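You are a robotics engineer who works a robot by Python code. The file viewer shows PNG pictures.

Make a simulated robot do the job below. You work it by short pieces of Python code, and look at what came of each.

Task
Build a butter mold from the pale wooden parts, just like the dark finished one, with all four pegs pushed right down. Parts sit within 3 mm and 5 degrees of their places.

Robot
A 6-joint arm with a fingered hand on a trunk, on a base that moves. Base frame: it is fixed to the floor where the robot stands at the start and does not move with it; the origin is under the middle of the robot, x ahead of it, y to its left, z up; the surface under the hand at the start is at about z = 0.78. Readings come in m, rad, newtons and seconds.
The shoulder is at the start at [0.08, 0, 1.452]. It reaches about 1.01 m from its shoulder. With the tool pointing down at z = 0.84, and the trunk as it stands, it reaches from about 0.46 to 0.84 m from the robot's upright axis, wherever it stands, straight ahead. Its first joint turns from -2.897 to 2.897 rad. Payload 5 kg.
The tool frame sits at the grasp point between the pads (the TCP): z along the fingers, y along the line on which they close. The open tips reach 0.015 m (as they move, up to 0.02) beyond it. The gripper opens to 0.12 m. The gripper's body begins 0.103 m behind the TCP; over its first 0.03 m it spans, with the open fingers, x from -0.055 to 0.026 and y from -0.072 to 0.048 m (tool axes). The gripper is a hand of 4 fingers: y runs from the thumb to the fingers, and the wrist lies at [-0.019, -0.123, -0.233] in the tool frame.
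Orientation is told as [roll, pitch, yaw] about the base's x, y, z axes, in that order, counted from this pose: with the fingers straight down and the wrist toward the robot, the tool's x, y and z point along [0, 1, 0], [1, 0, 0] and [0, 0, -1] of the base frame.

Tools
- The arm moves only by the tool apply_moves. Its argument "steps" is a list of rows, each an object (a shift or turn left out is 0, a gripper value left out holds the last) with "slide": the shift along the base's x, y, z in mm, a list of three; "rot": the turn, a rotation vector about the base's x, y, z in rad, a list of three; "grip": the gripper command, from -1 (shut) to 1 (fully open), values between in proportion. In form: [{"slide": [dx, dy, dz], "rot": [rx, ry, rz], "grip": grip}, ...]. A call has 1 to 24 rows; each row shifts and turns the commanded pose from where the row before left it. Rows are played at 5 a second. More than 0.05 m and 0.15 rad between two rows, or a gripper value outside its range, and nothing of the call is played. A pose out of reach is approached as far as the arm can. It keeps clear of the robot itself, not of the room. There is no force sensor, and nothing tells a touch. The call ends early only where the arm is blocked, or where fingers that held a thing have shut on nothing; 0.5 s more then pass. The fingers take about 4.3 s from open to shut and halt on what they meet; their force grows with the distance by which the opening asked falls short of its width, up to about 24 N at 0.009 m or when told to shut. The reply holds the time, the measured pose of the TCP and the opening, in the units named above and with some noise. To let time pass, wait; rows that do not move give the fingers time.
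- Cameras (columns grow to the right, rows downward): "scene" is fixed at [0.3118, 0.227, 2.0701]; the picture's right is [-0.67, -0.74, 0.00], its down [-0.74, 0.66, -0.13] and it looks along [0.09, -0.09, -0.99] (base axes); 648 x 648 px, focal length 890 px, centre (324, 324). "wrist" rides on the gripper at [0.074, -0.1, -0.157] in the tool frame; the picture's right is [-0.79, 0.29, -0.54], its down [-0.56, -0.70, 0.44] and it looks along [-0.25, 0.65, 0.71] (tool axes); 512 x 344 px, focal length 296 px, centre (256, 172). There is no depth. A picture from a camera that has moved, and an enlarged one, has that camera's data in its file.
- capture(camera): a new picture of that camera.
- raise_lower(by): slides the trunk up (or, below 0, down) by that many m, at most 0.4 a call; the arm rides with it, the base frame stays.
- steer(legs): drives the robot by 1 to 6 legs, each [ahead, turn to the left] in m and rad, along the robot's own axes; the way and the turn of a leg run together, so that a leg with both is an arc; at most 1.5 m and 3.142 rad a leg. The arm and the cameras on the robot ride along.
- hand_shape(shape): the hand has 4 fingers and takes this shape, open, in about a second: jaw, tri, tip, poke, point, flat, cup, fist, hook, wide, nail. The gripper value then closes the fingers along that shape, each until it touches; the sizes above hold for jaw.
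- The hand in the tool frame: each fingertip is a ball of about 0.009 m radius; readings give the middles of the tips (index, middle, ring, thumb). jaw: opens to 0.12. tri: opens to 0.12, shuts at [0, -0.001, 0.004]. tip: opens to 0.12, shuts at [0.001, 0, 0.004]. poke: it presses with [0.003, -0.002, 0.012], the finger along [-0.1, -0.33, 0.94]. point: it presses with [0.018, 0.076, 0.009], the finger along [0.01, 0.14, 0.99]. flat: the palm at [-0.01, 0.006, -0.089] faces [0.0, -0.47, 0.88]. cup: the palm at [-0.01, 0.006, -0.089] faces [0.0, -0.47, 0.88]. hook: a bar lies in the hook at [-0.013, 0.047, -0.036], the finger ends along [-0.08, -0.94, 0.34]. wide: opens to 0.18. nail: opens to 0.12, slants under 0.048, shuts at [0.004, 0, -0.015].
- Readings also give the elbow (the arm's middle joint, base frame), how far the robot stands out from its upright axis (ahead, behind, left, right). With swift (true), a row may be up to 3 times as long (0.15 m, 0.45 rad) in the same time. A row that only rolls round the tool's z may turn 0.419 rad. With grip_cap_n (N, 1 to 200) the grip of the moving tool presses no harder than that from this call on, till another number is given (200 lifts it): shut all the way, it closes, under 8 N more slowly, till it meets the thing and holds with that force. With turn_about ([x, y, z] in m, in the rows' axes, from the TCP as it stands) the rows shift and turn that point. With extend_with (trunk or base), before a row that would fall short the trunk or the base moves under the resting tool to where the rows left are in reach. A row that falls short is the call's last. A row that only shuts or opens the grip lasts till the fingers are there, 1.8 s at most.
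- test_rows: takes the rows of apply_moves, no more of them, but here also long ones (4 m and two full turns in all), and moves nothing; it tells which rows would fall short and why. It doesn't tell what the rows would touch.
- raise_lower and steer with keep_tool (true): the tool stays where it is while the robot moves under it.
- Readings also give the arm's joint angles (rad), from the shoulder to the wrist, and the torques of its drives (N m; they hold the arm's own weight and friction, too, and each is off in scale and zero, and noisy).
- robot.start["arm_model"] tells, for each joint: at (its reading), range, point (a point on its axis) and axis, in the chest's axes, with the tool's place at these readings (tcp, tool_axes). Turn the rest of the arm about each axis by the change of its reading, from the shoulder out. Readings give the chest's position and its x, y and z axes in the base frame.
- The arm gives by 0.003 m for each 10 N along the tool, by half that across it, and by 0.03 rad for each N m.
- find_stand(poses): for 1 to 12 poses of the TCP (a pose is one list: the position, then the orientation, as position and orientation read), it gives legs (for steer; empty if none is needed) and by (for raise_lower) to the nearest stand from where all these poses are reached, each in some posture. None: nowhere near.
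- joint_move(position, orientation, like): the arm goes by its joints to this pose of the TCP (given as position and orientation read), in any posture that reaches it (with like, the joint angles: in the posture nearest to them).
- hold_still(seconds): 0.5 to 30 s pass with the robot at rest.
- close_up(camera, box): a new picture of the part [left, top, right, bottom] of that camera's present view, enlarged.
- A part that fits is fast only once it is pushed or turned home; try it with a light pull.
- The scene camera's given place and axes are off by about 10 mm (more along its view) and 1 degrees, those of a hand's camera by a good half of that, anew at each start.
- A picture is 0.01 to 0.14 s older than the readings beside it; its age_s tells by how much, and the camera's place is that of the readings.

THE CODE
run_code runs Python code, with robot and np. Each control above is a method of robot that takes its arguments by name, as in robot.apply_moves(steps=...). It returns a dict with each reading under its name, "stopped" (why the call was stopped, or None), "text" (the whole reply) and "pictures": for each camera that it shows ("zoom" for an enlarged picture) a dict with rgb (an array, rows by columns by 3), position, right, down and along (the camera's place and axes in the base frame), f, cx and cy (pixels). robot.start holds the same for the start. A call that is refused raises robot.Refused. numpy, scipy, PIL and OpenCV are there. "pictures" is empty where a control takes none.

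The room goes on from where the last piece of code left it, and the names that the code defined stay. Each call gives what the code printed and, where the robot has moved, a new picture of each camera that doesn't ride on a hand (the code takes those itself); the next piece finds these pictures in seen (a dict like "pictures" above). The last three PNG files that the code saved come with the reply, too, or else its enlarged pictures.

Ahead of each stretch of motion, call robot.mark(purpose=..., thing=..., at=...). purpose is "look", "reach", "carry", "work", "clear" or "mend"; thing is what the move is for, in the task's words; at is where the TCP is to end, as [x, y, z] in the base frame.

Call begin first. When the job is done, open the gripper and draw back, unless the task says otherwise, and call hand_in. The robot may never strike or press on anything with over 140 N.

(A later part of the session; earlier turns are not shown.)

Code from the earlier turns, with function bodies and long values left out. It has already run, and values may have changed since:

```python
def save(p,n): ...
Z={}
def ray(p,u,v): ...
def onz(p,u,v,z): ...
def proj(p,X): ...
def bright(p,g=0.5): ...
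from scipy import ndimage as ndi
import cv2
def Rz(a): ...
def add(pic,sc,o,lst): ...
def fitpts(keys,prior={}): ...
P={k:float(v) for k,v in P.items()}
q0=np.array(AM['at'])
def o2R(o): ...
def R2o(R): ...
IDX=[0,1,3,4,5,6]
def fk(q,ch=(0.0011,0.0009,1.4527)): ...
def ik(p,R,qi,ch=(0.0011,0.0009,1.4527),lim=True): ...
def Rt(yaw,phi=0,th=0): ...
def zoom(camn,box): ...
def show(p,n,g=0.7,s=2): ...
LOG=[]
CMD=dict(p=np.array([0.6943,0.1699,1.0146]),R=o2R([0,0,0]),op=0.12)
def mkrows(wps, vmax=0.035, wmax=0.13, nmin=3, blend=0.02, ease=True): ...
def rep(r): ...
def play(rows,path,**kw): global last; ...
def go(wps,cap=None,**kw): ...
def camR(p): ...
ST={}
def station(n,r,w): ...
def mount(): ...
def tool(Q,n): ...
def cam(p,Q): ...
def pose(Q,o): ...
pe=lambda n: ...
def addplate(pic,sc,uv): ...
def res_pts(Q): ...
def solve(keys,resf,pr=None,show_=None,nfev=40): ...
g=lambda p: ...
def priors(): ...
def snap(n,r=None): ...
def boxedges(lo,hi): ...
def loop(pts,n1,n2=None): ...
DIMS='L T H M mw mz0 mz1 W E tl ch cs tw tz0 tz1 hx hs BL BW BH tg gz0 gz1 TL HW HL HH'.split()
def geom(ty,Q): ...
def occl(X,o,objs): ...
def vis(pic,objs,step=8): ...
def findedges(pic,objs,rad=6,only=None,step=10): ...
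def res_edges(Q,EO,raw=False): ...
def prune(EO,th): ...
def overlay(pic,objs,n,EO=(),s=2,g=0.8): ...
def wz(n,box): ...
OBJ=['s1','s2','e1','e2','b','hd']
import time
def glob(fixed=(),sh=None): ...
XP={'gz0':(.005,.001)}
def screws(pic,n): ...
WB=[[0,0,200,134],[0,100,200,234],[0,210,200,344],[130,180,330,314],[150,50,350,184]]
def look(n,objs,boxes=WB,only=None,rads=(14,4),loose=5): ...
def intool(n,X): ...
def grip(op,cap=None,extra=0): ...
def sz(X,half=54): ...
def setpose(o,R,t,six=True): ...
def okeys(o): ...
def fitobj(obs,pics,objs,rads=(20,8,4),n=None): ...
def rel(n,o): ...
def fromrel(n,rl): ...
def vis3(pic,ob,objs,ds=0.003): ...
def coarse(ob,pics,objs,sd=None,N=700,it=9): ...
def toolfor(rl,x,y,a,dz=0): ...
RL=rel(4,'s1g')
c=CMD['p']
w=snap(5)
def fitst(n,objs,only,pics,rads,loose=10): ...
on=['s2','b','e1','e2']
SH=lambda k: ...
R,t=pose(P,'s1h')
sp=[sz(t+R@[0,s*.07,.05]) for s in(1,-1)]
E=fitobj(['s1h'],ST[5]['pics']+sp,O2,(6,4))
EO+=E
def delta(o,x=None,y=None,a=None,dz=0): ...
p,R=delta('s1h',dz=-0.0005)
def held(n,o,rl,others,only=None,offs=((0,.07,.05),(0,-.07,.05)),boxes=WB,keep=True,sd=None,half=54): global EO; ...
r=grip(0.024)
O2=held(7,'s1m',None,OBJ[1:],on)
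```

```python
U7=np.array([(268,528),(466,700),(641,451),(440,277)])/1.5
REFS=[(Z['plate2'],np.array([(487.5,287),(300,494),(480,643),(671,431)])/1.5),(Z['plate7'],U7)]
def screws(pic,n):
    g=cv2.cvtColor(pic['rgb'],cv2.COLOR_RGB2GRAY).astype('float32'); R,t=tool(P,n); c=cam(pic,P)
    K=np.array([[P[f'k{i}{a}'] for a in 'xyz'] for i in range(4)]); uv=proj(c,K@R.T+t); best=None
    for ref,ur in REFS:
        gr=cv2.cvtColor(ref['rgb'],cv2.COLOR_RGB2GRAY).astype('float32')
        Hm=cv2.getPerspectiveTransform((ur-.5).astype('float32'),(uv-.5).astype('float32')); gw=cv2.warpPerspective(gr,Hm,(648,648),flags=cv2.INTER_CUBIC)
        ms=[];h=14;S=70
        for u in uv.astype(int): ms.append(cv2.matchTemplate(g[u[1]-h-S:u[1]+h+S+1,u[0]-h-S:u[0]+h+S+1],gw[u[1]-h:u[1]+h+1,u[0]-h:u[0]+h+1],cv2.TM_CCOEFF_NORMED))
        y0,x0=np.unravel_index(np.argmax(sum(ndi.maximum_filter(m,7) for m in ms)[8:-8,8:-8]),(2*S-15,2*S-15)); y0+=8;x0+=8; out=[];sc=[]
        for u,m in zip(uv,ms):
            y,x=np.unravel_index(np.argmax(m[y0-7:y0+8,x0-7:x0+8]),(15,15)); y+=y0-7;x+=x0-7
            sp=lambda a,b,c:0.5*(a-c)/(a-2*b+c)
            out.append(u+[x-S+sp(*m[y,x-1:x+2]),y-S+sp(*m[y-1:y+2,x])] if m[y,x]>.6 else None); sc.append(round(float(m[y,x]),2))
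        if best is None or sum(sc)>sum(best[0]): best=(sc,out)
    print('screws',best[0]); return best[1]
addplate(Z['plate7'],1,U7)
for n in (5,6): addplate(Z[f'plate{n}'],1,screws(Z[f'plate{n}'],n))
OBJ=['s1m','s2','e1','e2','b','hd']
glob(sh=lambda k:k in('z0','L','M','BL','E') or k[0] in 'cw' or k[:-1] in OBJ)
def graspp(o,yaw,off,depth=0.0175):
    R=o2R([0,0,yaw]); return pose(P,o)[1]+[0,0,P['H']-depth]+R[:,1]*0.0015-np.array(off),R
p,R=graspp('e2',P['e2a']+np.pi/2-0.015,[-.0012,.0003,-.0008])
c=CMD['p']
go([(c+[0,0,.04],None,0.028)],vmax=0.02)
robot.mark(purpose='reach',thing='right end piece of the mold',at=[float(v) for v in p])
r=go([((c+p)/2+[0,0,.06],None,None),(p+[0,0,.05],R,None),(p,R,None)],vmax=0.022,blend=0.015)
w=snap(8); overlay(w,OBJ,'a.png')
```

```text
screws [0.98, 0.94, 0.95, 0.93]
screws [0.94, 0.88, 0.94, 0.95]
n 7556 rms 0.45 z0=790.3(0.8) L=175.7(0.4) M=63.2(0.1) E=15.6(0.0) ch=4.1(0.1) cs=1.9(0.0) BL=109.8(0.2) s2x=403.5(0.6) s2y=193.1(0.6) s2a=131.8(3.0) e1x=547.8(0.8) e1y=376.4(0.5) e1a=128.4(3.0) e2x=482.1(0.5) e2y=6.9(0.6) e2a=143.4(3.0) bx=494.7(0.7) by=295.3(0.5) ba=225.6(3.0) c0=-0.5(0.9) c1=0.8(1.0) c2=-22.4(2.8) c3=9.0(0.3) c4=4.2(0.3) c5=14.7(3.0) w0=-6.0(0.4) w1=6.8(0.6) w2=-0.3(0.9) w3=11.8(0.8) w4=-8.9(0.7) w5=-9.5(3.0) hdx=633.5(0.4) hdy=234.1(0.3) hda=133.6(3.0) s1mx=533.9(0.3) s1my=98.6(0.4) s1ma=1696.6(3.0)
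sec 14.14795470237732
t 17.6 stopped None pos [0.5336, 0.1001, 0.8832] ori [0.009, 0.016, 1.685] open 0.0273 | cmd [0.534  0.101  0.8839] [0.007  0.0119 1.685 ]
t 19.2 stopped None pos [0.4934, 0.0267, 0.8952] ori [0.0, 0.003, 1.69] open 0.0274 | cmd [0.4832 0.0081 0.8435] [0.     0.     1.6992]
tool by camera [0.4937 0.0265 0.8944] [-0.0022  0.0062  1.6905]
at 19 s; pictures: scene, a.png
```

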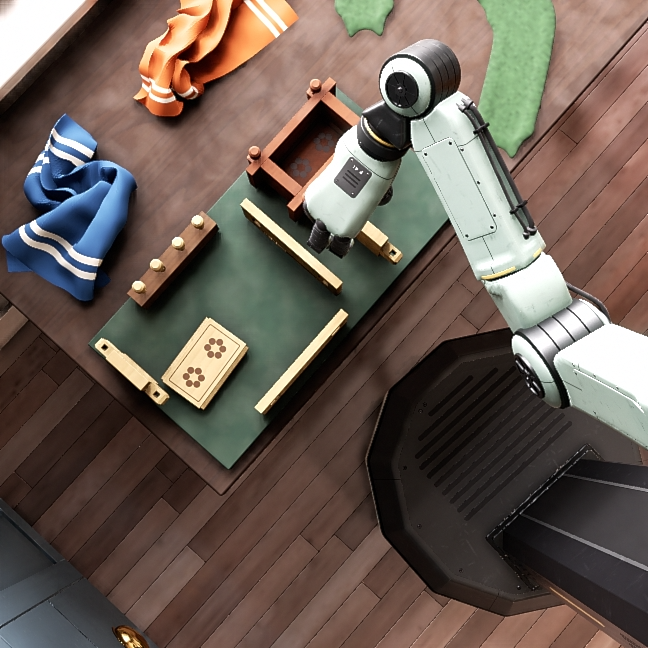

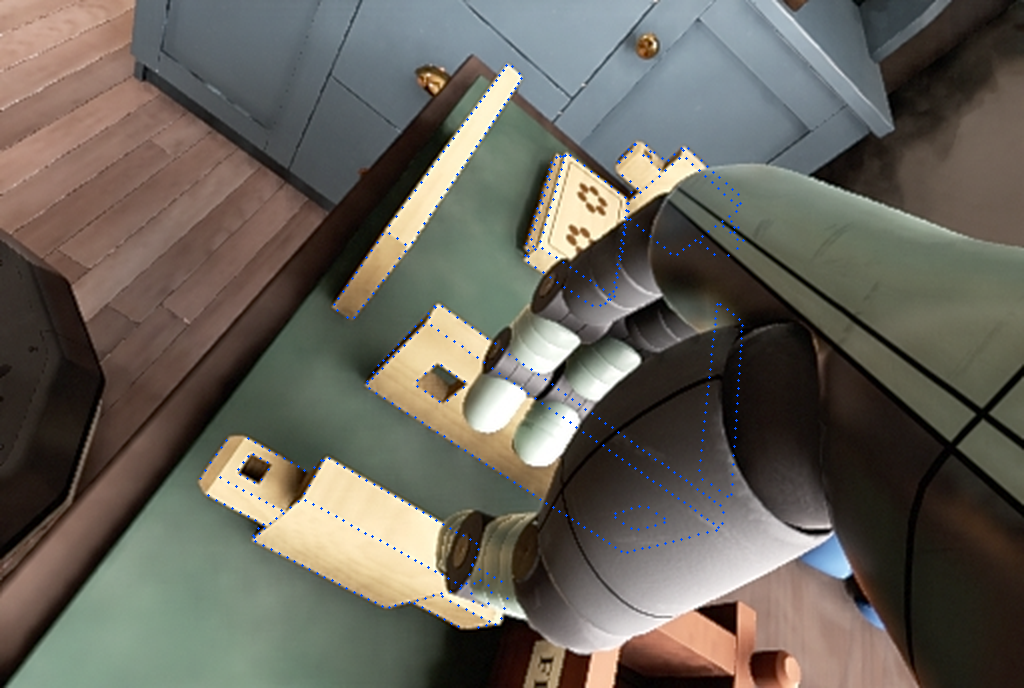

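```python
print(last['text']); print(last.keys())
```

```text
t: 19.2
position: [0.4934, 0.0267, 0.8952]
orientation: [0.0, 0.003, 1.69]
opening: 0.0274
shape: tri
fingertips: [[0.0109, 0.0226, 0.0044], [-0.0117, 0.0229, 0.0038], [-0.0331, -0.0079, -0.066], [-0.0003, -0.0228, 0.0043]]
joint angles: [0.206, 0.206, 0.0, 1.676, 0.679, -2.011, -1.637]
joint torques: [-0.8, 15.6, 0.27, 8.11, 0.9, 0.01, 0.1]
elbow: [0.1987, -0.0248, 1.0589]
out of reach, approached as far as the arm can: row 6 (row 6: joint 5 at its end (1 is at the shoulder); short by 0.011 m and 0.0 rad)
joints allow a turn about the tool's z of: [3.142, 0.0]
trunk travel left (down, up): [-0.731, 0.109]
robot x, y, heading: [0.0017, -0.0018, -0.001]
stands out: [0.569, 0.296, 0.338, 0.338]
chest position: [0.0012, 0.001, 1.4527]
chest axes: [[1.0, 0.0, -0.0002], [0.0, 1.0, -0.0002], [0.0002, 0.0002, 1.0]]
dict_keys(['stopped', 'text', 't', 'position', 'orientation', 'opening', 'shape', 'fingertips', 'joint angles', 'joint torques', 'elbow', 'out of reach, approached as far as the arm can', "joints allow a turn about the tool's z of", 'trunk travel left (down, up)', 'robot x, y, heading', 'stands out', 'chest position', 'chest axes', 'pictures'])
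at 19 s; pictures: none, as the robot has not moved
```

```python
qn=np.array(last['joint angles'])
for cz in (1.4527,1.50,1.53,1.55):
    print(cz)
    for nm,p,y,qi in [('e2',(.483,.008,.843),1.70,qn),('e2up',(.483,.008,.93),1.70,qn),('e2over',(.495,.1,.94),1.75,qn),('e1',(.548,.376,.84),1.70,qn),('e1t',(.48,.357,.84),1.80,qn),('s2',(.403,.193,.84),.13,q0),('s2up',(.403,.193,.9),.13,q0),
      ('s1',(.534,.099,.84),-1.445,[-.5,.2,0,1.5,-.6,-1.8,1.8]),('s1up',(.534,.099,.91),-1.445,[-.5,.2,0,1.5,-.6,-1.8,1.8]),('peg',(.626,.293,.85),.13,q0)]:
        q,e=ik(np.array(p),o2R([0,0,y]),qi,(0,0,cz),lim=False); print('  ',nm,q[IDX].round(2),round(e,4))
print(robot.test_rows(steps=[dict(slide=[0,0,-5])])['text'])
```

```text
1.4527
   e2 [ 0.25  0.18  1.55  0.64 -1.93 -1.78] 0.0
   e2up [ 0.25  0.22  1.76  0.71 -2.12 -1.61] 0.0
   e2over [ 0.04  0.23  1.77  0.72 -2.04 -1.46] 0.0
   e1 [-0.47  0.49  1.08  0.62 -1.37 -1.29] 0.0
   e1t [-0.5   0.32  1.34  0.62 -1.49 -1.3 ] 0.0
   s2 [-0.66 -0.3   2.05 -0.33 -1.19  0.57] 0.0
   s2up [-0.66 -0.28  2.2  -0.32 -1.36  0.5 ] 0.0
   s1 [-0.48  0.23  1.48 -0.64 -1.89  1.78] 0.0
   s1up [-0.48  0.25  1.65 -0.69 -2.05  1.64] 0.0
   peg [-0.54  0.3   1.41 -0.27 -1.12  0.46] 0.0
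1.5
   e2 [ 0.25  0.18  1.41  0.61 -1.81 -1.86] 0.0
   e2up [ 0.25  0.19  1.66  0.67 -2.02 -1.7 ] 0.0
   e2over [ 0.04  0.2   1.67  0.68 -1.94 -1.56] 0.0
   e1 [-0.47  0.52  0.89  0.64 -1.24 -1.39] 0.0
   e1t [-0.5   0.34  1.19  0.63 -1.37 -1.39] 0.0
   s2 [-0.66 -0.3   1.91 -0.36 -1.06  0.62] 0.0
   s2up [-0.66 -0.3   2.08 -0.33 -1.22  0.55] 0.0
   s1 [-0.48  0.24  1.33 -0.61 -1.78  1.86] 0.0
   s1up [-0.48  0.23  1.54 -0.65 -1.94  1.73] 0.0
   peg [-0.54  0.3   1.26 -0.29 -0.98  0.5 ] 0.0
1.53
   e2 [ 0.25  0.19  1.31  0.6  -1.74 -1.92] 0.0
   e2up [ 0.25  0.18  1.58  0.65 -1.95 -1.76] 0.0
   e2over [ 0.04  0.19  1.59  0.66 -1.87 -1.61] 0.0
   e1 [-0.47  0.56  0.72  0.67 -1.14 -1.48] 0.0
   e1t [-0.5   0.35  1.07  0.65 -1.29 -1.45] 0.0
   s2 [-0.66 -0.29  1.81 -0.38 -0.98  0.65] 0.0
   s2up [-0.66 -0.3   2.   -0.34 -1.14  0.58] 0.0
   s1 [-0.48  0.25  1.22 -0.61 -1.7   1.92] 0.0
   s1up [-0.48  0.23  1.45 -0.63 -1.87  1.79] 0.0
   peg [-0.54  0.32  1.15 -0.32 -0.89  0.54] 0.0
1.55
   e2 [ 0.25  0.2   1.23  0.6  -1.69 -1.95] 0.0
   e2up [ 0.25  0.18  1.53  0.63 -1.9  -1.8 ] 0.0
   e2over [ 0.04  0.19  1.54  0.65 -1.83 -1.65] 0.0
   e1 [-0.47  0.61  0.56  0.71 -1.05 -1.55] 0.0
   e1t [-0.5   0.37  0.97  0.66 -1.23 -1.49] 0.0
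   s2 [-0.66 -0.28  1.74 -0.39 -0.92  0.68] 0.0
   s2up [-0.66 -0.3   1.94 -0.35 -1.08  0.61] 0.0
   s1 [-0.48  0.27  1.14 -0.6  -1.64  1.95] 0.0
   s1up [-0.48  0.23  1.39 -0.62 -1.83  1.83] 0.0
   peg [-0.54  0.33  1.07 -0.33 -0.83  0.57] 0.0
every row is in reach
fingertips at the last pose, as now bent (base frame): [[0.48, 0.048, 0.886], [0.503, 0.05, 0.886], [0.527, 0.022, 0.956], [0.496, 0.003, 0.886]]
at 19 s; pictures: scene
```

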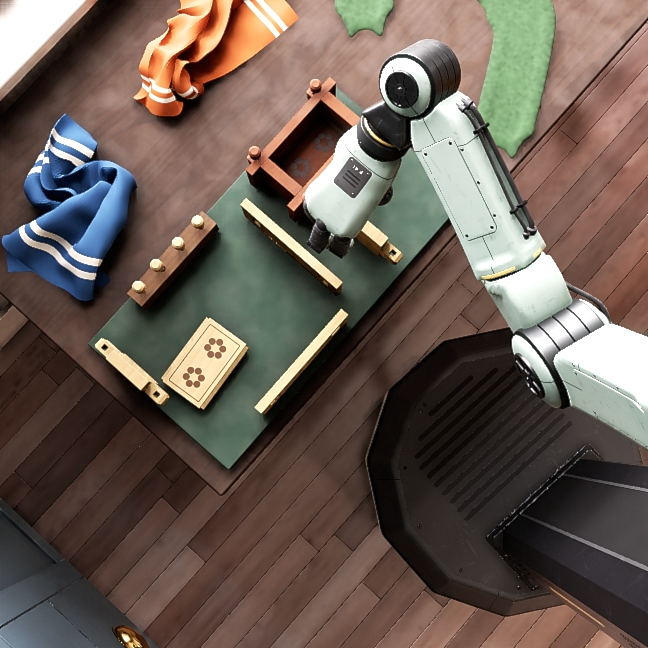

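```python
def play(rows,path,**kw):
    global last
    for i in range(0,len(rows),24):
        if any(np.any(r.get('slide',0)) for r in rows[i:i+24]):
            tx=robot.test_rows(steps=rows[i:i+24])['text']
            if not tx.startswith('every row is in reach'): print(tx); raise RuntimeError('reach')
        r=robot.apply_moves(steps=rows[i:i+24],**kw); last=r
        CMD['p'],CMD['R'],CMD['op']=path[min(i+23,len(rows)-1)]
        LOG.append((dict(CMD),{k:v for k,v in r.items() if k!='pictures'})); rep(r)
        if r['stopped'] or 'out of reach' in r['text'] or 'short' in r['text']: print(r['text']); raise RuntimeError('stopped')
    return r
def lookst(n,objs,only=None,boxes=WB,new=True):
    global EO
    w=snap(n) if new else ST[n]['w']; ps=[wz(n,b) for b in boxes]; ST[n]['pics']=ps
    try: addplate(Z[f'plate{n}'],1,screws(Z[f'plate{n}'],n))
    except Exception as e: print('no screws',e)
    fitst(n,objs,only,[w],(5,3),2); EO+=fitst(n,objs,only,ps,(5,3),1.5)
    R,t=tool(P,n); print('tool',t,R2o(R),'tool-cmd',t-CMD['p'],R2o(R)-R2o(CMD['R']))
lookst(8,OBJ,['s2','e2','s1m','b'],new=False)
r=robot.raise_lower(by=0.07,keep_tool=True); last=r; print(r['text'])
CMD['p']=np.array(r['position']); CMD['R']=o2R(r['orientation'])
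p,R=graspp('e2',P['e2a']+np.pi/2-0.015,[0,0,0])
r=go([(p+[0,0,.04],R,None)],vmax=0.015)
lookst(9,OBJ,['s2','e2','s1m','b'])
print(intool(9,pose(P,'e2')[1]+[0,0,P['H']]))
```

```text
screws [0.94, 0.9, 0.88, 0.93]
n 182 rms 0.56 d8_0=-0.2(0.2) d8_1=-0.2(0.1) d8_2=-0.2(0.3) d8_3=2.4(1.1) d8_4=-0.7(2.2) d8_5=-1.1(0.7)
n 762 rms 0.65 d8_0=-0.3(0.0) d8_1=-0.4(0.0) d8_2=0.4(0.1) d8_3=1.7(0.3) d8_4=-2.7(0.7) d8_5=-1.9(0.2)
tool [0.4934 0.0262 0.8948] [-0.005   0.0049  1.6886] tool-cmd [0.0102 0.0181 0.0513] [-0.005   0.0049 -0.0106]
t: 20.9
position: [0.4938, 0.0265, 0.895]
orientation: [0.0, 0.004, 1.69]
opening: 0.0274
shape: tri
fingertips: [[0.0109, 0.0226, 0.0044], [-0.0117, 0.0229, 0.0038], [-0.0331, -0.0079, -0.066], [-0.0003, -0.0228, 0.0043]]
joint angles: [0.204, 0.19, 0.0, 1.492, 0.632, -1.852, -1.766]
joint torques: [-0.61, 14.82, -0.39, 8.96, 1.11, -0.38, 0.06]
elbow: [0.1934, -0.0212, 1.1271]
trunk travel left (down, up): [-0.801, 0.039]
robot x, y, heading: [0.0017, -0.0018, -0.001]
stands out: [0.572, 0.296, 0.338, 0.338]
chest position: [0.0, -0.0005, 1.5212]
chest axes: [[1.0, 0.0, -0.0001], [0.0, 1.0, 0.0], [0.0001, 0.0, 1.0]]
t 22.0 stopped None pos [0.4808, 0.009, 0.8826] ori [0.001, 0.005, 1.698] open 0.0274 | cmd [0.482  0.0084 0.8827] [0.     0.     1.6992]
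tool by camera [0.4801 0.01   0.8826] [-0.0038  0.0034  1.6965]
screws [0.88, 0.92, 0.95, 0.9]
n 116 rms 0.51 d9_0=0.6(0.1) d9_1=-1.6(0.2) d9_2=-0.6(0.4) d9_3=-0.9(1.3) d9_4=2.6(2.3) d9_5=0.4(0.9)
n 592 rms 0.56 d9_0=0.4(0.0) d9_1=-1.8(0.1) d9_2=0.2(0.1) d9_3=-2.2(0.4) d9_4=-0.5(0.8) d9_5=-0.3(0.2)
tool [0.4805 0.0081 0.8829] [-0.0039  0.0056  1.6962] tool-cmd [-0.0014 -0.0003  0.0001] [-0.0039  0.0056 -0.003 ]
[-0.0014 -0.0013  0.0226]
at 22 s; pictures: scene, 122_zoom.png, 123_zoom.png, 124_zoom.png
```

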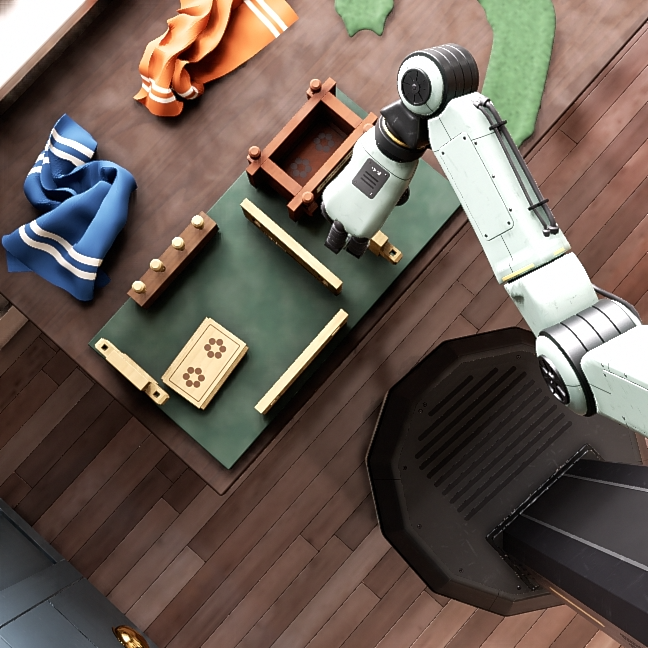

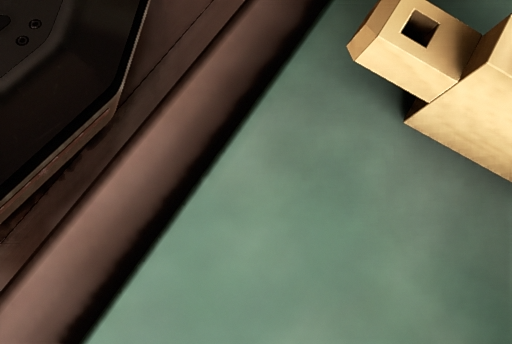

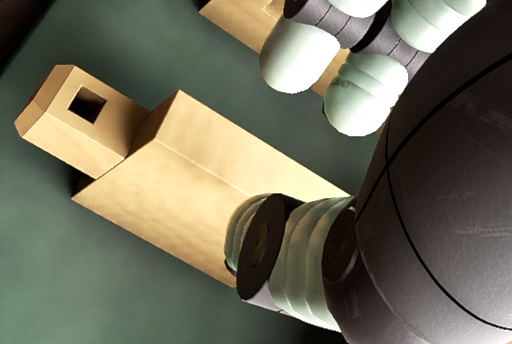

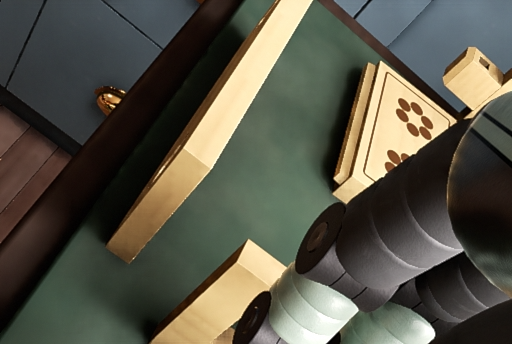

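```python
r=go([(CMD['p']+[0.001,0,-.04],None,None)],vmax=0.018)
r=grip(0,cap=10,extra=1); print(r['fingertips'])
setpose('e2g',*pose(P,'e2'))
EOFF=((-.045,0,.05),(.045,0,.05))
O2=held(10,'e2g',None,['s1m','s2','e1','b','hd'],['s2','s1m','b'],EOFF)
overlay(ST[10]['w'],O2,'a.png')
```

```text
t 23.3 stopped None pos [0.483, 0.0071, 0.8419] ori [0.003, 0.005, 1.698] open 0.0274 | cmd [0.483  0.0084 0.8427] [0.     0.     1.6992]
t 25.2 stopped None pos [0.4829, 0.0072, 0.8416] ori [0.001, 0.005, 1.698] open 0.013 | cmd [0.483  0.0084 0.8427] [0.     0.     1.6992]
[[0.0112, 0.0148, 0.0037], [-0.0114, 0.0154, 0.0033], [-0.033, -0.0068, -0.0733], [-0.0002, -0.0149, 0.0028]]
tool by camera [0.4826 0.0072 0.8432] [-0.0036  0.0055  1.6984]
screws [0.91, 0.93, 0.9, 0.94]
n 77 rms 0.48 d10_0=0.1(0.2) d10_1=0.7(0.5) d10_2=-0.3(0.5) d10_3=-2.1(1.3) d10_4=1.9(2.3) d10_5=-1.9(1.3)
n 244 rms 0.58 d10_0=0.1(0.1) d10_1=0.4(0.2) d10_2=0.1(0.2) d10_3=-2.2(0.5) d10_4=-0.1(1.1) d10_5=-2.0(0.5)
n 495 rms 0.69 e2gx=482.0(0.1) e2gy=6.4(0.1) e2ga=151.5(1.1) e2gz=-0.0(0.1) e2grx=-9.6(1.1) e2gry=2.9(1.4) d10_0=0.1(0.0) d10_1=0.7(0.1) d10_2=-0.2(0.1) d10_3=-1.5(0.4) d10_4=0.0(1.0) d10_5=-1.8(0.2)
rel [-0.9997  0.0061  0.0025] [ 0.001  -0.001   0.0528] tool-cmd [-0.0003 -0.0005  0.0003]
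at 25 s; pictures: scene, a.png
```

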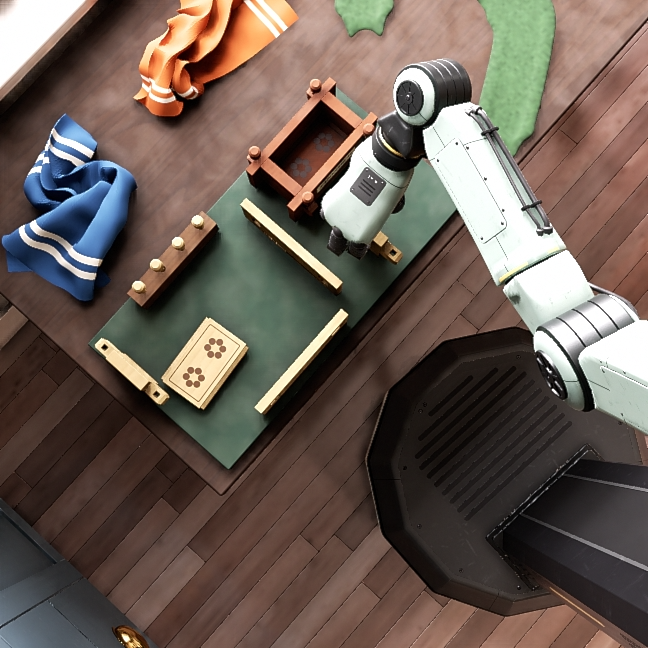

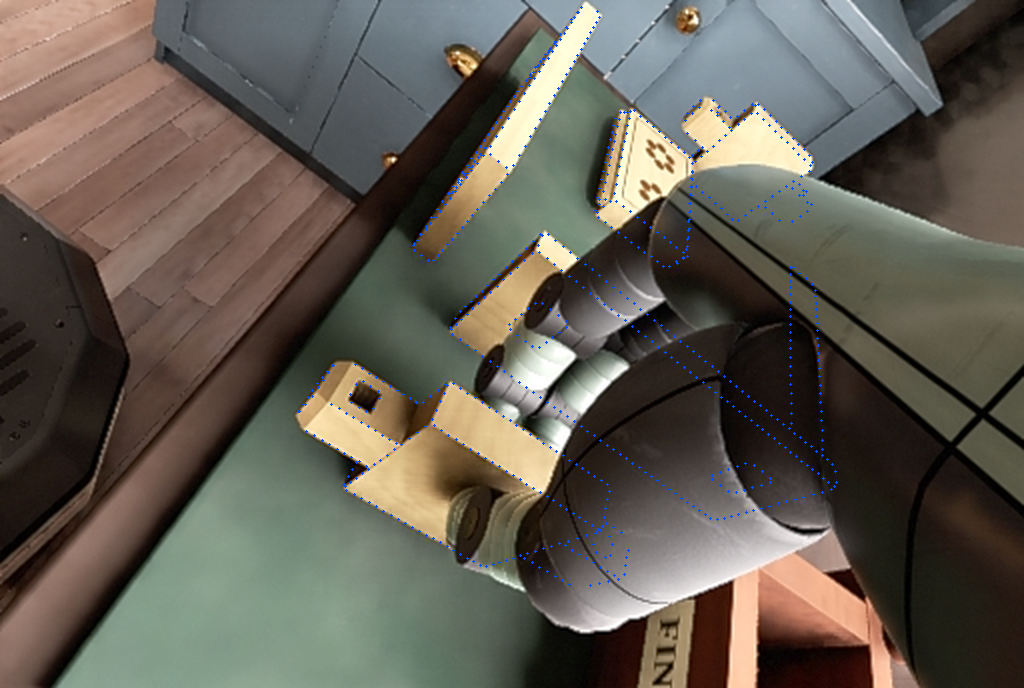

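```python
def bpt(u,v,b='b'):
    R,t=pose(P,b); return (t+R@[u,v,0])[:2]
RL=rel(10,'e2g')
p,R=toolfor(RL,*bpt(0,-P['M']-0.006),P['ba'],0.005); p=p+[.001,0,0]
robot.mark(purpose='carry',thing='right end piece of the mold',at=[float(v) for v in toolfor(RL,*bpt(0,-P['M']),P['ba'])[0]])
c=CMD['p']
r=go([(c+[0,0.004,0.06],None,None),(c+[0.003,0.04,0.092],None,None),(p+[-.005,-.06,0.087],R,None),(p+[0,-.004,0.03],R,None),(p,R,None)],vmax=0.028)
O2=held(11,'e2h',RL,['s1m','s2','e1','b','hd'],['s2','e1','b'],EOFF); print(r['fingertips'])
def inb(o,b='b'):
    R,t=pose(P,b); print(o,'in',b,(pose(P,o)[1]-t)@R*1000,'da',round(P[o+'a']-P[b+'a'],4),'tilt',round(P.get(o+'rx',0),4),round(P.get(o+'ry',0),4))
inb('e2h'); overlay(ST[11]['w'],O2,'a.png')
```

```text
t 28.7 stopped None pos [0.5135, 0.228, 0.8472] ori [-0.009, -0.004, 1.772] open 0.0129 | cmd [0.5117 0.2288 0.8481] [-0.0061 -0.0026  1.7707]
tool by camera [0.5112 0.2289 0.8482] [-0.0094 -0.0014  1.771 ]
screws [0.88, 0.88, 0.93, 0.93]
n 172 rms 0.66 d11_0=-0.7(0.2) d11_1=-1.4(0.6) d11_2=-0.9(0.5) d11_3=-1.1(2.9) d11_4=7.6(2.7) d11_5=-1.0(1.5)
n 681 rms 0.44 d11_0=-0.9(0.1) d11_1=-0.5(0.1) d11_2=-0.4(0.1) d11_3=-2.8(1.1) d11_4=1.0(0.6) d11_5=0.5(0.4)
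n 889 rms 0.63 e2hx=509.0(0.1) e2hy=227.1(0.1) e2ha=223.9(1.0) e2hz=4.4(0.2) e2hrx=-5.1(1.1) e2hry=13.2(1.1) d11_0=-1.1(0.0) d11_1=-0.5(0.1) d11_2=-0.7(0.1) d11_3=-0.7(0.9) d11_4=0.7(0.6) d11_5=-0.2(0.3)
rel [-0.9995  0.0217  0.0058] [ 0.0018 -0.0012  0.0528] tool-cmd [-0.0016 -0.0004 -0.0005]
[[0.0108, 0.0149, 0.005], [-0.0109, 0.016, 0.0054], [-0.0338, -0.0048, -0.0771], [-0.0002, -0.0149, 0.0028]]
e2h in b [ -1.3801 -69.6665   4.4017] da -0.0017 tilt -0.0051 0.0132
at 29 s; pictures: scene, a.png
```

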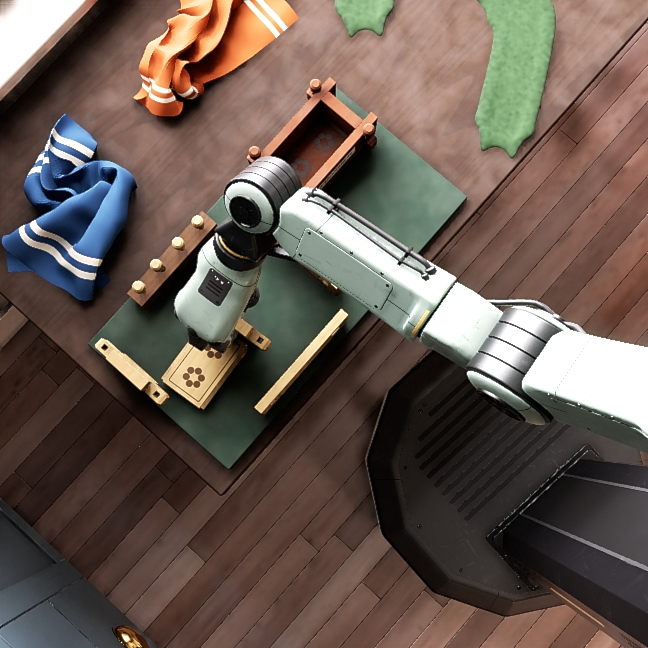

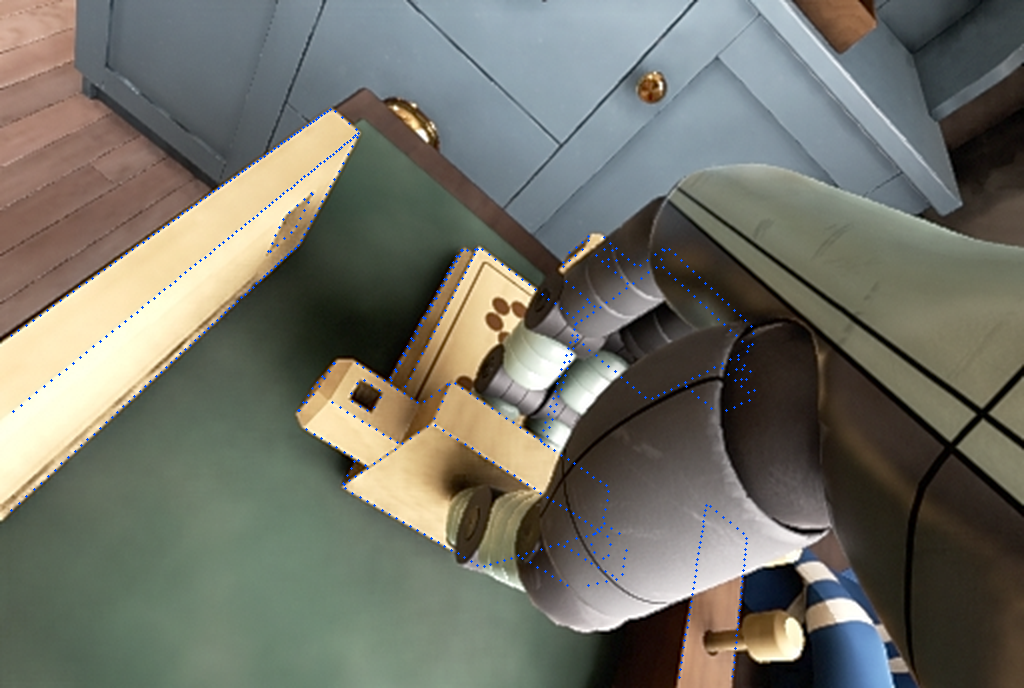

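```python
p,R=delta('e2h',*bpt(0,-P['M']-0.0001),P['ba'],-0.0003)
r=go([(p+[0,0,.002],R,None),(p,R,None)],vmax=0.004,blend=0.001)
O2=held(12,'e2i',rel(11,'e2h'),['s1m','s2','e1','b','hd'],['s2','e1','b'],EOFF); inb('e2i')
overlay(ST[12]['sp'][0],O2,'a.png',s=1.5)
```

```text
t 30.1 stopped None pos [0.5113, 0.2345, 0.8439] ori [-0.015, -0.007, 1.771] open 0.0129 | cmd [0.511  0.235  0.8434] [-0.0191 -0.008   1.7725]
tool by camera [0.5114 0.2358 0.8427] [-0.0172 -0.0049  1.7705]
screws [0.76, 0.87, 0.9, 0.93]
n 176 rms 0.86 d12_0=-2.0(0.2) d12_1=-2.3(0.6) d12_2=0.6(0.5) d12_3=0.6(2.6) d12_4=6.2(2.5) d12_5=-1.0(1.5)
n 704 rms 0.52 d12_0=-2.3(0.1) d12_1=-0.9(0.1) d12_2=0.6(0.1) d12_3=-2.0(1.1) d12_4=0.7(0.6) d12_5=1.0(0.4)
n 898 rms 0.68 e2ix=508.3(0.1) e2iy=233.7(0.1) e2ia=223.9(1.0) e2iz=0.1(0.2) e2irx=-2.1(1.1) e2iry=4.3(1.1) d12_0=-2.4(0.0) d12_1=-0.9(0.1) d12_2=0.5(0.1) d12_3=-0.4(0.9) d12_4=0.3(0.5) d12_5=0.5(0.3)
rel [-0.9995  0.0211  0.0062] [ 0.0018 -0.0013  0.0527] tool-cmd [-0.002  -0.0001 -0.0003]
e2i in b [ -0.5819 -63.0543   0.0927] da -0.0018 tilt -0.0021 0.0043
at 30 s; pictures: scene, a.png
```

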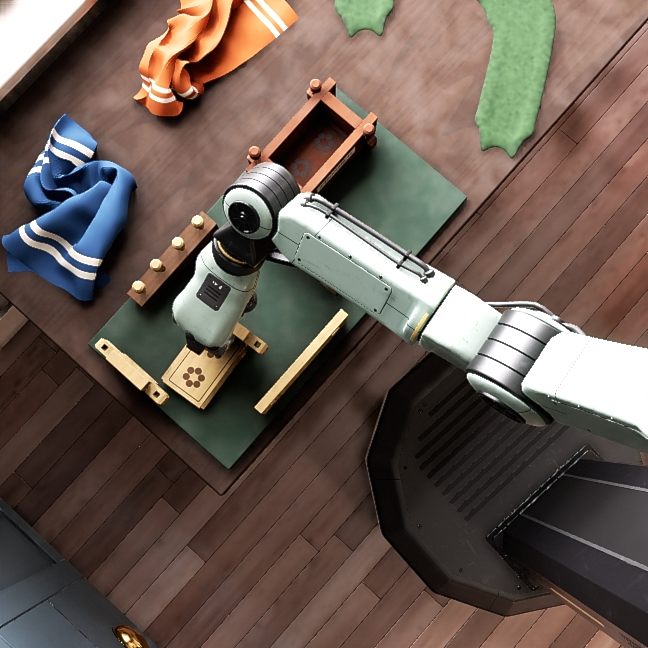

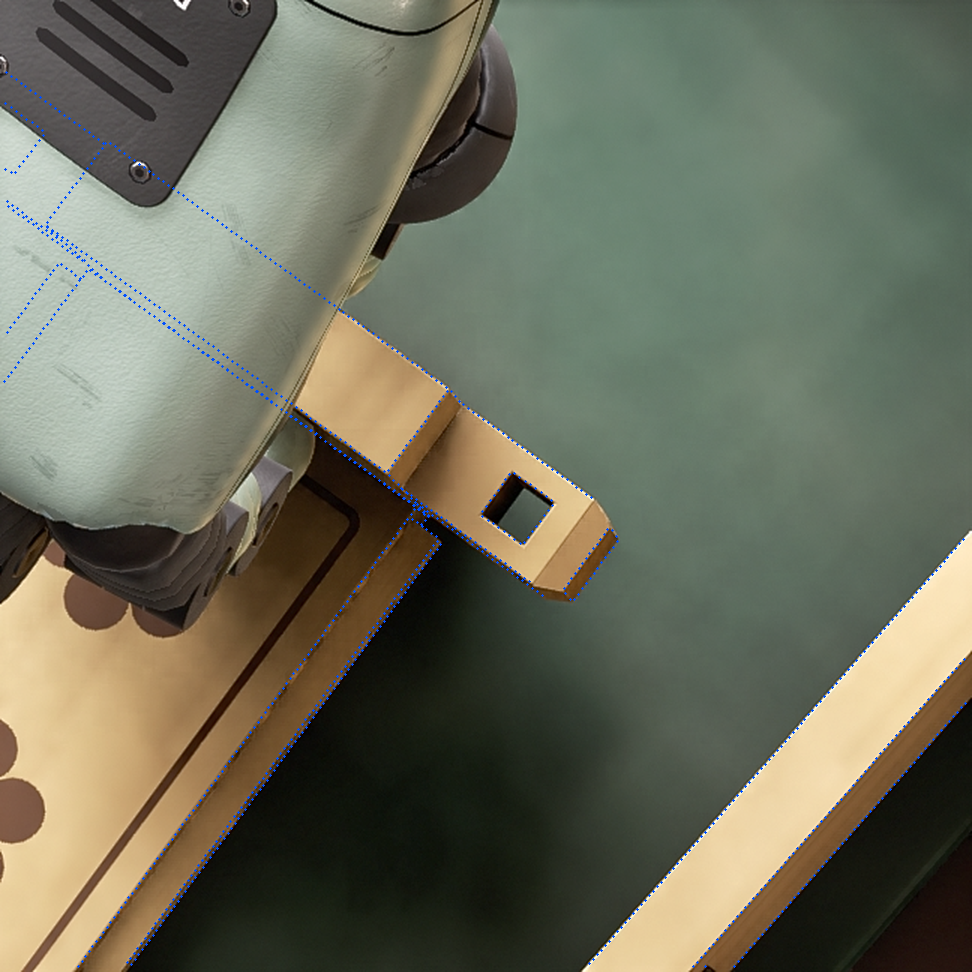

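```python
robot.mark(purpose='clear',thing='right end piece of the mold',at=[float(v) for v in CMD['p']+[0,0,.045]])
r=grip(0.028)
p,R=graspp('e1',P['e1a']+np.pi/2-0.018,[-.001,0,-.0004]); c=CMD['p']
robot.mark(purpose='reach',thing='left end piece of the mold',at=[float(v) for v in p])
r=go([(c+[0,0,.05],None,None),((c+p)/2+[0,0,.06],None,None),(p+[0,0,.05],R,None),(p,R,None)],vmax=0.022,blend=0.015)
setpose('e2f',*pose(P,'e2i'),six=False)
OBJ=['s1m','s2','e1','e2f','b','hd']
lookst(13,OBJ,['e1','b']); print(intool(13,pose(P,'e1')[1]+[0,0,P['H']]))
overlay(ST[13]['w'],OBJ,'a.png')
```

```text
t 31.5 stopped None pos [0.5113, 0.2343, 0.844] ori [-0.015, -0.007, 1.771] open 0.0273 | cmd [0.511  0.235  0.8434] [-0.0191 -0.008   1.7725]
t 34.8 stopped None pos [0.5496, 0.3786, 0.8426] ori [-0.002, 0.002, 1.687] open 0.0279 | cmd [0.5486 0.3779 0.8431] [0.     0.     1.6812]
tool by camera [0.5493 0.3788 0.8426] [-0.0004  0.0035  1.685 ]
screws [0.79, 0.8, 0.83, 0.84]
n 121 rms 1.13 d13_0=0.4(0.2) d13_1=0.1(0.3) d13_2=-0.9(0.5) d13_3=0.7(2.6) d13_4=-1.6(2.9) d13_5=2.4(2.3)
n 529 rms 0.86 d13_0=0.3(0.0) d13_1=0.2(0.1) d13_2=-1.3(0.2) d13_3=-1.0(1.3) d13_4=-1.5(1.6) d13_5=0.4(1.1)
tool [0.5496 0.379  0.8413] [-0.0018  0.0047  1.6854] tool-cmd [ 0.0009  0.0011 -0.0019] [-0.0018  0.0047  0.0043]
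[ 0.002  -0.0025 -0.019 ]
at 35 s; pictures: scene, a.png
```

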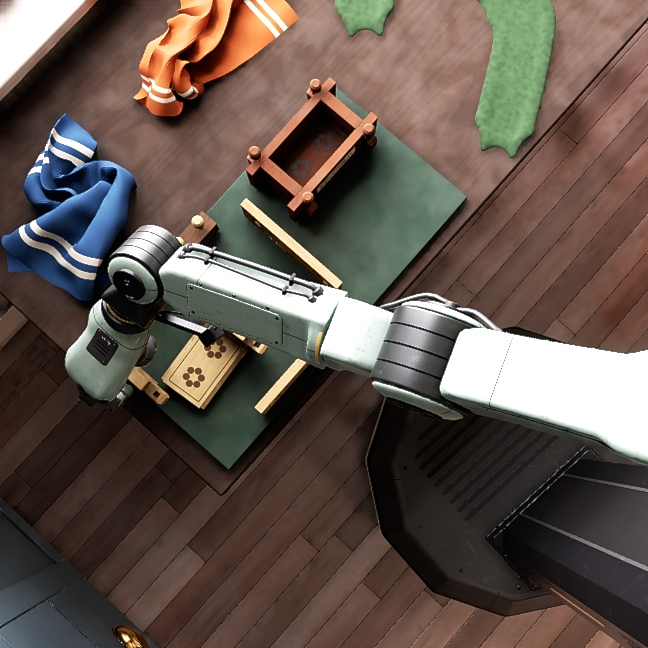

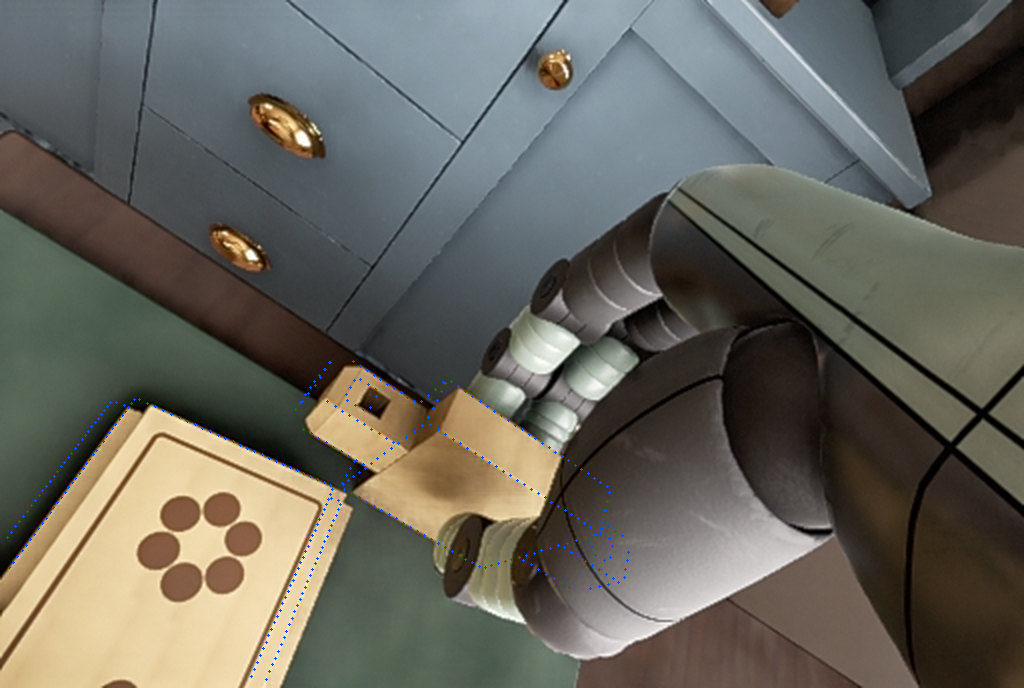

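```python
EO=[e for e in EO if e[0].get('st')!=13]
for i in range(6): P[f'd13_{i}']=0.
P['d13_0']=-0.0055
fitst(13,OBJ,['e1','b'],[ST[13]['w']],(6,4,3),10); EO+=fitst(13,OBJ,['e1','b'],ST[13]['pics'],(5,3),10)
overlay(ST[13]['w'],OBJ,'a.png')
# faster global solve: only the blocks that a parameter touches are recomputed
def glob(sh=None,it=6):
    t0=time.time(); keys=list(P); pr=priors(); pr.update(XP)
    for k in keys: pr.setdefault(k,(P[k],0.05))
    off=np.r_[0,np.cumsum([len(e[2]) for e in EO])]; dep={}
    obs={e[1] for e in EO}; own={k:o for o in obs for k in okeys(o)}
    for k in keys:
        if k[0]=='d' and '_' in k: n=int(k[1:k.index('_')]); dep[k]=[i for i,e in enumerate(EO) if e[0].get('st')==n]
        elif k in own: dep[k]=[i for i,e in enumerate(EO) if e[1]==own[k]]
        elif k in DIMS or k=='z0' or k[0] in 'cw': dep[k]=list(range(len(EO)))
        else: dep[k]=[]
    m=np.array([pr[k][0] for k in keys]); s=np.array([pr[k][1] for k in keys])
    for _ in range(it):
        re=res_edges(P,EO); rp=res_pts(P); r=np.r_[re,rp]; J=np.zeros((len(r),len(keys)))
        for j,k in enumerate(keys):
            Q=dict(P); Q[k]+=1e-6
            if dep[k]:
                ix=np.concatenate([np.arange(off[i],off[i+1]) for i in dep[k]]); J[ix,j]=(res_edges(Q,[EO[i] for i in dep[k]])-re[ix])/1e-6
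            J[len(re):,j]=(res_pts(Q)-rp)/1e-6
        w=1/np.sqrt(1+(r/1.5)**2); x=np.array([P[k] for k in keys])
        Hh=J.T@(J*w[:,None])+np.diag(1/s**2); dx=-np.linalg.solve(Hh,J.T@(w*r)+(x-m)/s**2); P.update(zip(keys,map(float,x+dx)))
        if np.abs(dx).max()<1e-4: break
    sd=np.sqrt(np.diag(np.linalg.inv(Hh)))
    print('n',len(r),'rms %.2f'%r.std(),' '.join(f'{k}={P[k]*1000:.1f}({d*1000:.1f})' for k,d in zip(keys,sd) if sh is None or sh(k)),'sec',time.time()-t0)
glob(SH)
for n in ST: print(n,np.array([P[f'd{n}_{i}'] for i in range(6)]).round(4)*1000,(ST[n]['dr']*1000).round(1))
print(intool(13,pose(P,'e1')[1]+[0,0,P['H']]))
```

```text
n 170 rms 0.40 d13_0=-4.3(0.1) d13_1=-0.8(0.3) d13_2=-0.5(0.5) d13_3=0.1(4.2) d13_4=-4.2(4.3) d13_5=0.2(2.8)
n 727 rms 0.41 d13_0=-4.2(0.0) d13_1=-0.9(0.1) d13_2=-0.3(0.1) d13_3=0.2(1.2) d13_4=-4.3(1.1) d13_5=-0.6(0.7)
n 11727 rms 0.47 z0=789.1(0.6) L=175.7(0.2) T=11.9(0.0) H=69.8(0.1) M=63.2(0.1) mw=17.0(0.0) mz0=25.8(0.1) mz1=50.2(0.1) W=63.6(0.1) E=15.7(0.0) tl=29.2(0.0) ch=4.2(0.0) cs=1.9(0.0) tw=15.7(0.0) tz0=25.7(0.1) tz1=49.9(0.1) hx=48.2(0.1) hs=8.0(0.0) BL=109.8(0.1) BW=63.7(0.1) BH=17.5(0.1) tg=5.2(0.0) gz0=7.2(0.1) gz1=12.9(0.1) TL=106.2(0.1) s2x=404.6(0.3) s2y=195.3(0.3) s2a=122.8(1.2) e1x=550.6(0.4) e1y=377.3(0.3) e1a=119.0(1.3) bx=496.8(0.3) by=296.6(0.3) ba=216.4(1.3) c0=0.6(0.5) c1=4.2(0.5) c2=-23.5(1.4) c3=8.8(0.2) c4=3.9(0.3) c5=5.4(1.2) w0=-4.8(0.2) w1=8.5(0.3) w2=0.9(0.6) w3=12.1(0.5) w4=-9.5(0.5) w5=0.1(1.3) hdx=635.0(0.2) hdy=234.1(0.2) hda=124.5(1.3) HW=27.7(0.0) HL=155.6(0.2) HH=35.7(0.1) s1mx=534.0(0.2) s1my=99.6(0.2) s1ma=1687.2(1.3) e2fx=508.3(50.0) e2fy=233.7(50.0) e2fa=223.9(50.0) sec 4.0687096118927
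0 [ 0.6 -0.7  0.1 -0.3 -1.6 -0.9] [ 1.1 -0.5  0.7  0.1  0.  -1. ]
1 [-0.  -0.  -0.8 -0.4 -1.9  0.4] [-0.2 -0.4 -0.6 -0.1 -0.   1. ]
2 [ 0.5  0.6  0.   0.8 -1.   0.5] [-0.1 -0.5 -0.3 -0.  -0.3 -0.9]
3 [ 1.6  0.7  0.6  3.4 -3.3  0.7] [ 1.7  1.  -1.5  2.1 -1.8 -1.4]
4 [ 1.4  0.7 -0.2  3.6 -3.4  0.2] [ 1.7  1.1 -1.5  2.  -1.9 -1.3]
5 [ 0.7 -0.3 -0.5 -0.6 -0.6 -1.1] [ 0.4  1.2 -1.   2.7  3.1 -1.4]
6 [ 0.6 -0.4 -0.6 -2.  -0.1 -0.3] [ 0.4 -1.3 -0.1 -1.6 -0.8 -0.7]
7 [ 0.6 -0.5 -0.7 -1.6 -0.  -0.4] [ 0.4 -1.4 -0.1 -1.3 -0.5 -0.6]
8 [-0.4 -0.1  0.5  1.6 -0.9 -1.4] [-0.3  0.2  0.8  2.9  2.5 -0.5]
9 [ 0.2 -1.4  0.1 -1.8  2.   0.1] [ 0.7 -1.  -0.  -2.2  4.5  1.5]
10 [-0.3  1.3 -0.4 -1.2  1.8 -1.4] [ 0.3  0.  -1.6 -0.1  4.6 -0.4]
11 [ 0.7 -0.1 -0.7 -1.3  0.8  0.4] [ 2.3 -0.9 -1.   2.4  0.9  1. ]
12 [-0.6 -0.7  0.4  0.1  0.6  0.5] [-0.1 -1.3  1.2  1.6  2.5  0.5]
13 [-1.1 -1.  -0.3  0.5 -1.9  0.8] [ 0.3 -0.2  0.   1.7 -1.4  2. ]
[-0.0024 -0.0008 -0.0167]
at 35 s; pictures: a.png
```

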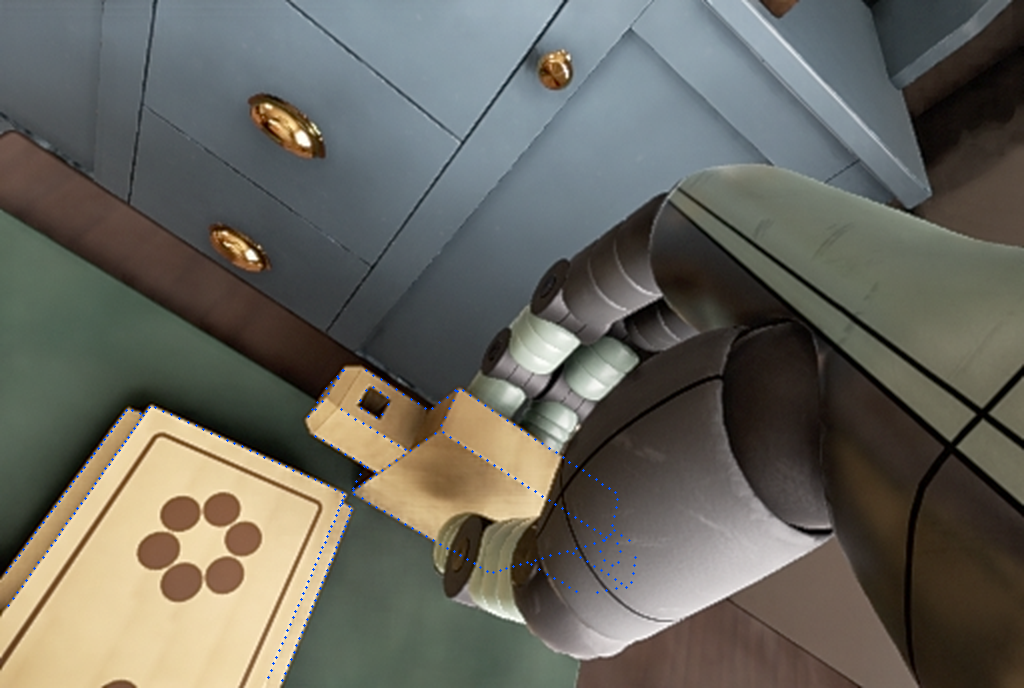

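```python
setpose('e2f',*pose(P,'e2i'),six=False)
r=grip(0,cap=10,extra=1); print(r['fingertips'])
assert 0.009<r['opening']<0.017
RL=rel(13,'e1')
p,R=toolfor(RL,*bpt(0,P['M']+0.006),P['ba']-0.015,0.005); p=p+[.0005,0,0.0005]
robot.mark(purpose='carry',thing='left end piece of the mold',at=[float(v) for v in toolfor(RL,*bpt(0,P['M']),P['ba'])[0]])
c=CMD['p']
r=go([(c+[-.002,0.003,0.025],None,None),(p+[.002,.004,0.02],R,None),(p,R,None)],vmax=0.016,blend=0.012)
O2=held(14,'e1h',RL,['s1m','s2','e2f','b','hd'],['s2','b'],EOFF); print(r['fingertips'])
inb('e1h'); overlay(ST[14]['w'],O2,'a.png')
```

```text
t 36.5 stopped None pos [0.5495, 0.3785, 0.8424] ori [-0.002, 0.002, 1.685] open 0.0126 | cmd [0.5486 0.3779 0.8431] [0.     0.     1.6812]
[[0.0107, 0.0139, 0.0055], [-0.0115, 0.0137, 0.0047], [-0.0325, -0.0084, -0.0741], [-0.0003, -0.0161, 0.0031]]
t 38.7 stopped None pos [0.4788, 0.3648, 0.8483] ori [-0.003, 0.006, 1.762] open 0.0126 | cmd [0.48   0.3645 0.8477] [-0.0023  0.0032  1.7682]
tool by camera [0.4791 0.3653 0.8478] [-0.0038  0.0096  1.7635]
screws [0.72, 0.77, 0.78, 0.85]
n 71 rms 0.41 d14_0=0.5(0.2) d14_1=-0.7(0.2) d14_2=-0.2(0.3) d14_3=2.0(2.3) d14_4=0.0(2.5) d14_5=-0.2(2.0)
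n 410 rms 0.35 d14_0=0.6(0.1) d14_1=-0.7(0.1) d14_2=-0.1(0.1) d14_3=0.6(1.1) d14_4=-2.5(1.4) d14_5=-1.2(0.8)
n 604 rms 0.57 e1hx=482.0(0.1) e1hy=362.8(0.0) e1ha=189.7(1.0) e1hz=5.4(0.1) e1hrx=-25.6(0.7) e1hry=6.5(1.1) d14_0=0.6(0.0) d14_1=-0.7(0.0) d14_2=-0.1(0.1) d14_3=0.6(0.8) d14_4=-2.3(0.8) d14_5=-1.3(0.6)
rel [-0.9999  0.0127  0.0162] [-0.0016 -0.0017  0.0533] tool-cmd [-0.0003  0.0001 -0.    ]
[[0.0107, 0.0139, 0.0055], [-0.0115, 0.0137, 0.0047], [-0.0331, -0.0048, -0.0777], [-0.0003, -0.0161, 0.0031]]
e1h in b [-0.2466 67.8235  5.3786] da -0.0267 tilt -0.0256 0.0065
at 39 s; pictures: scene, a.png
```

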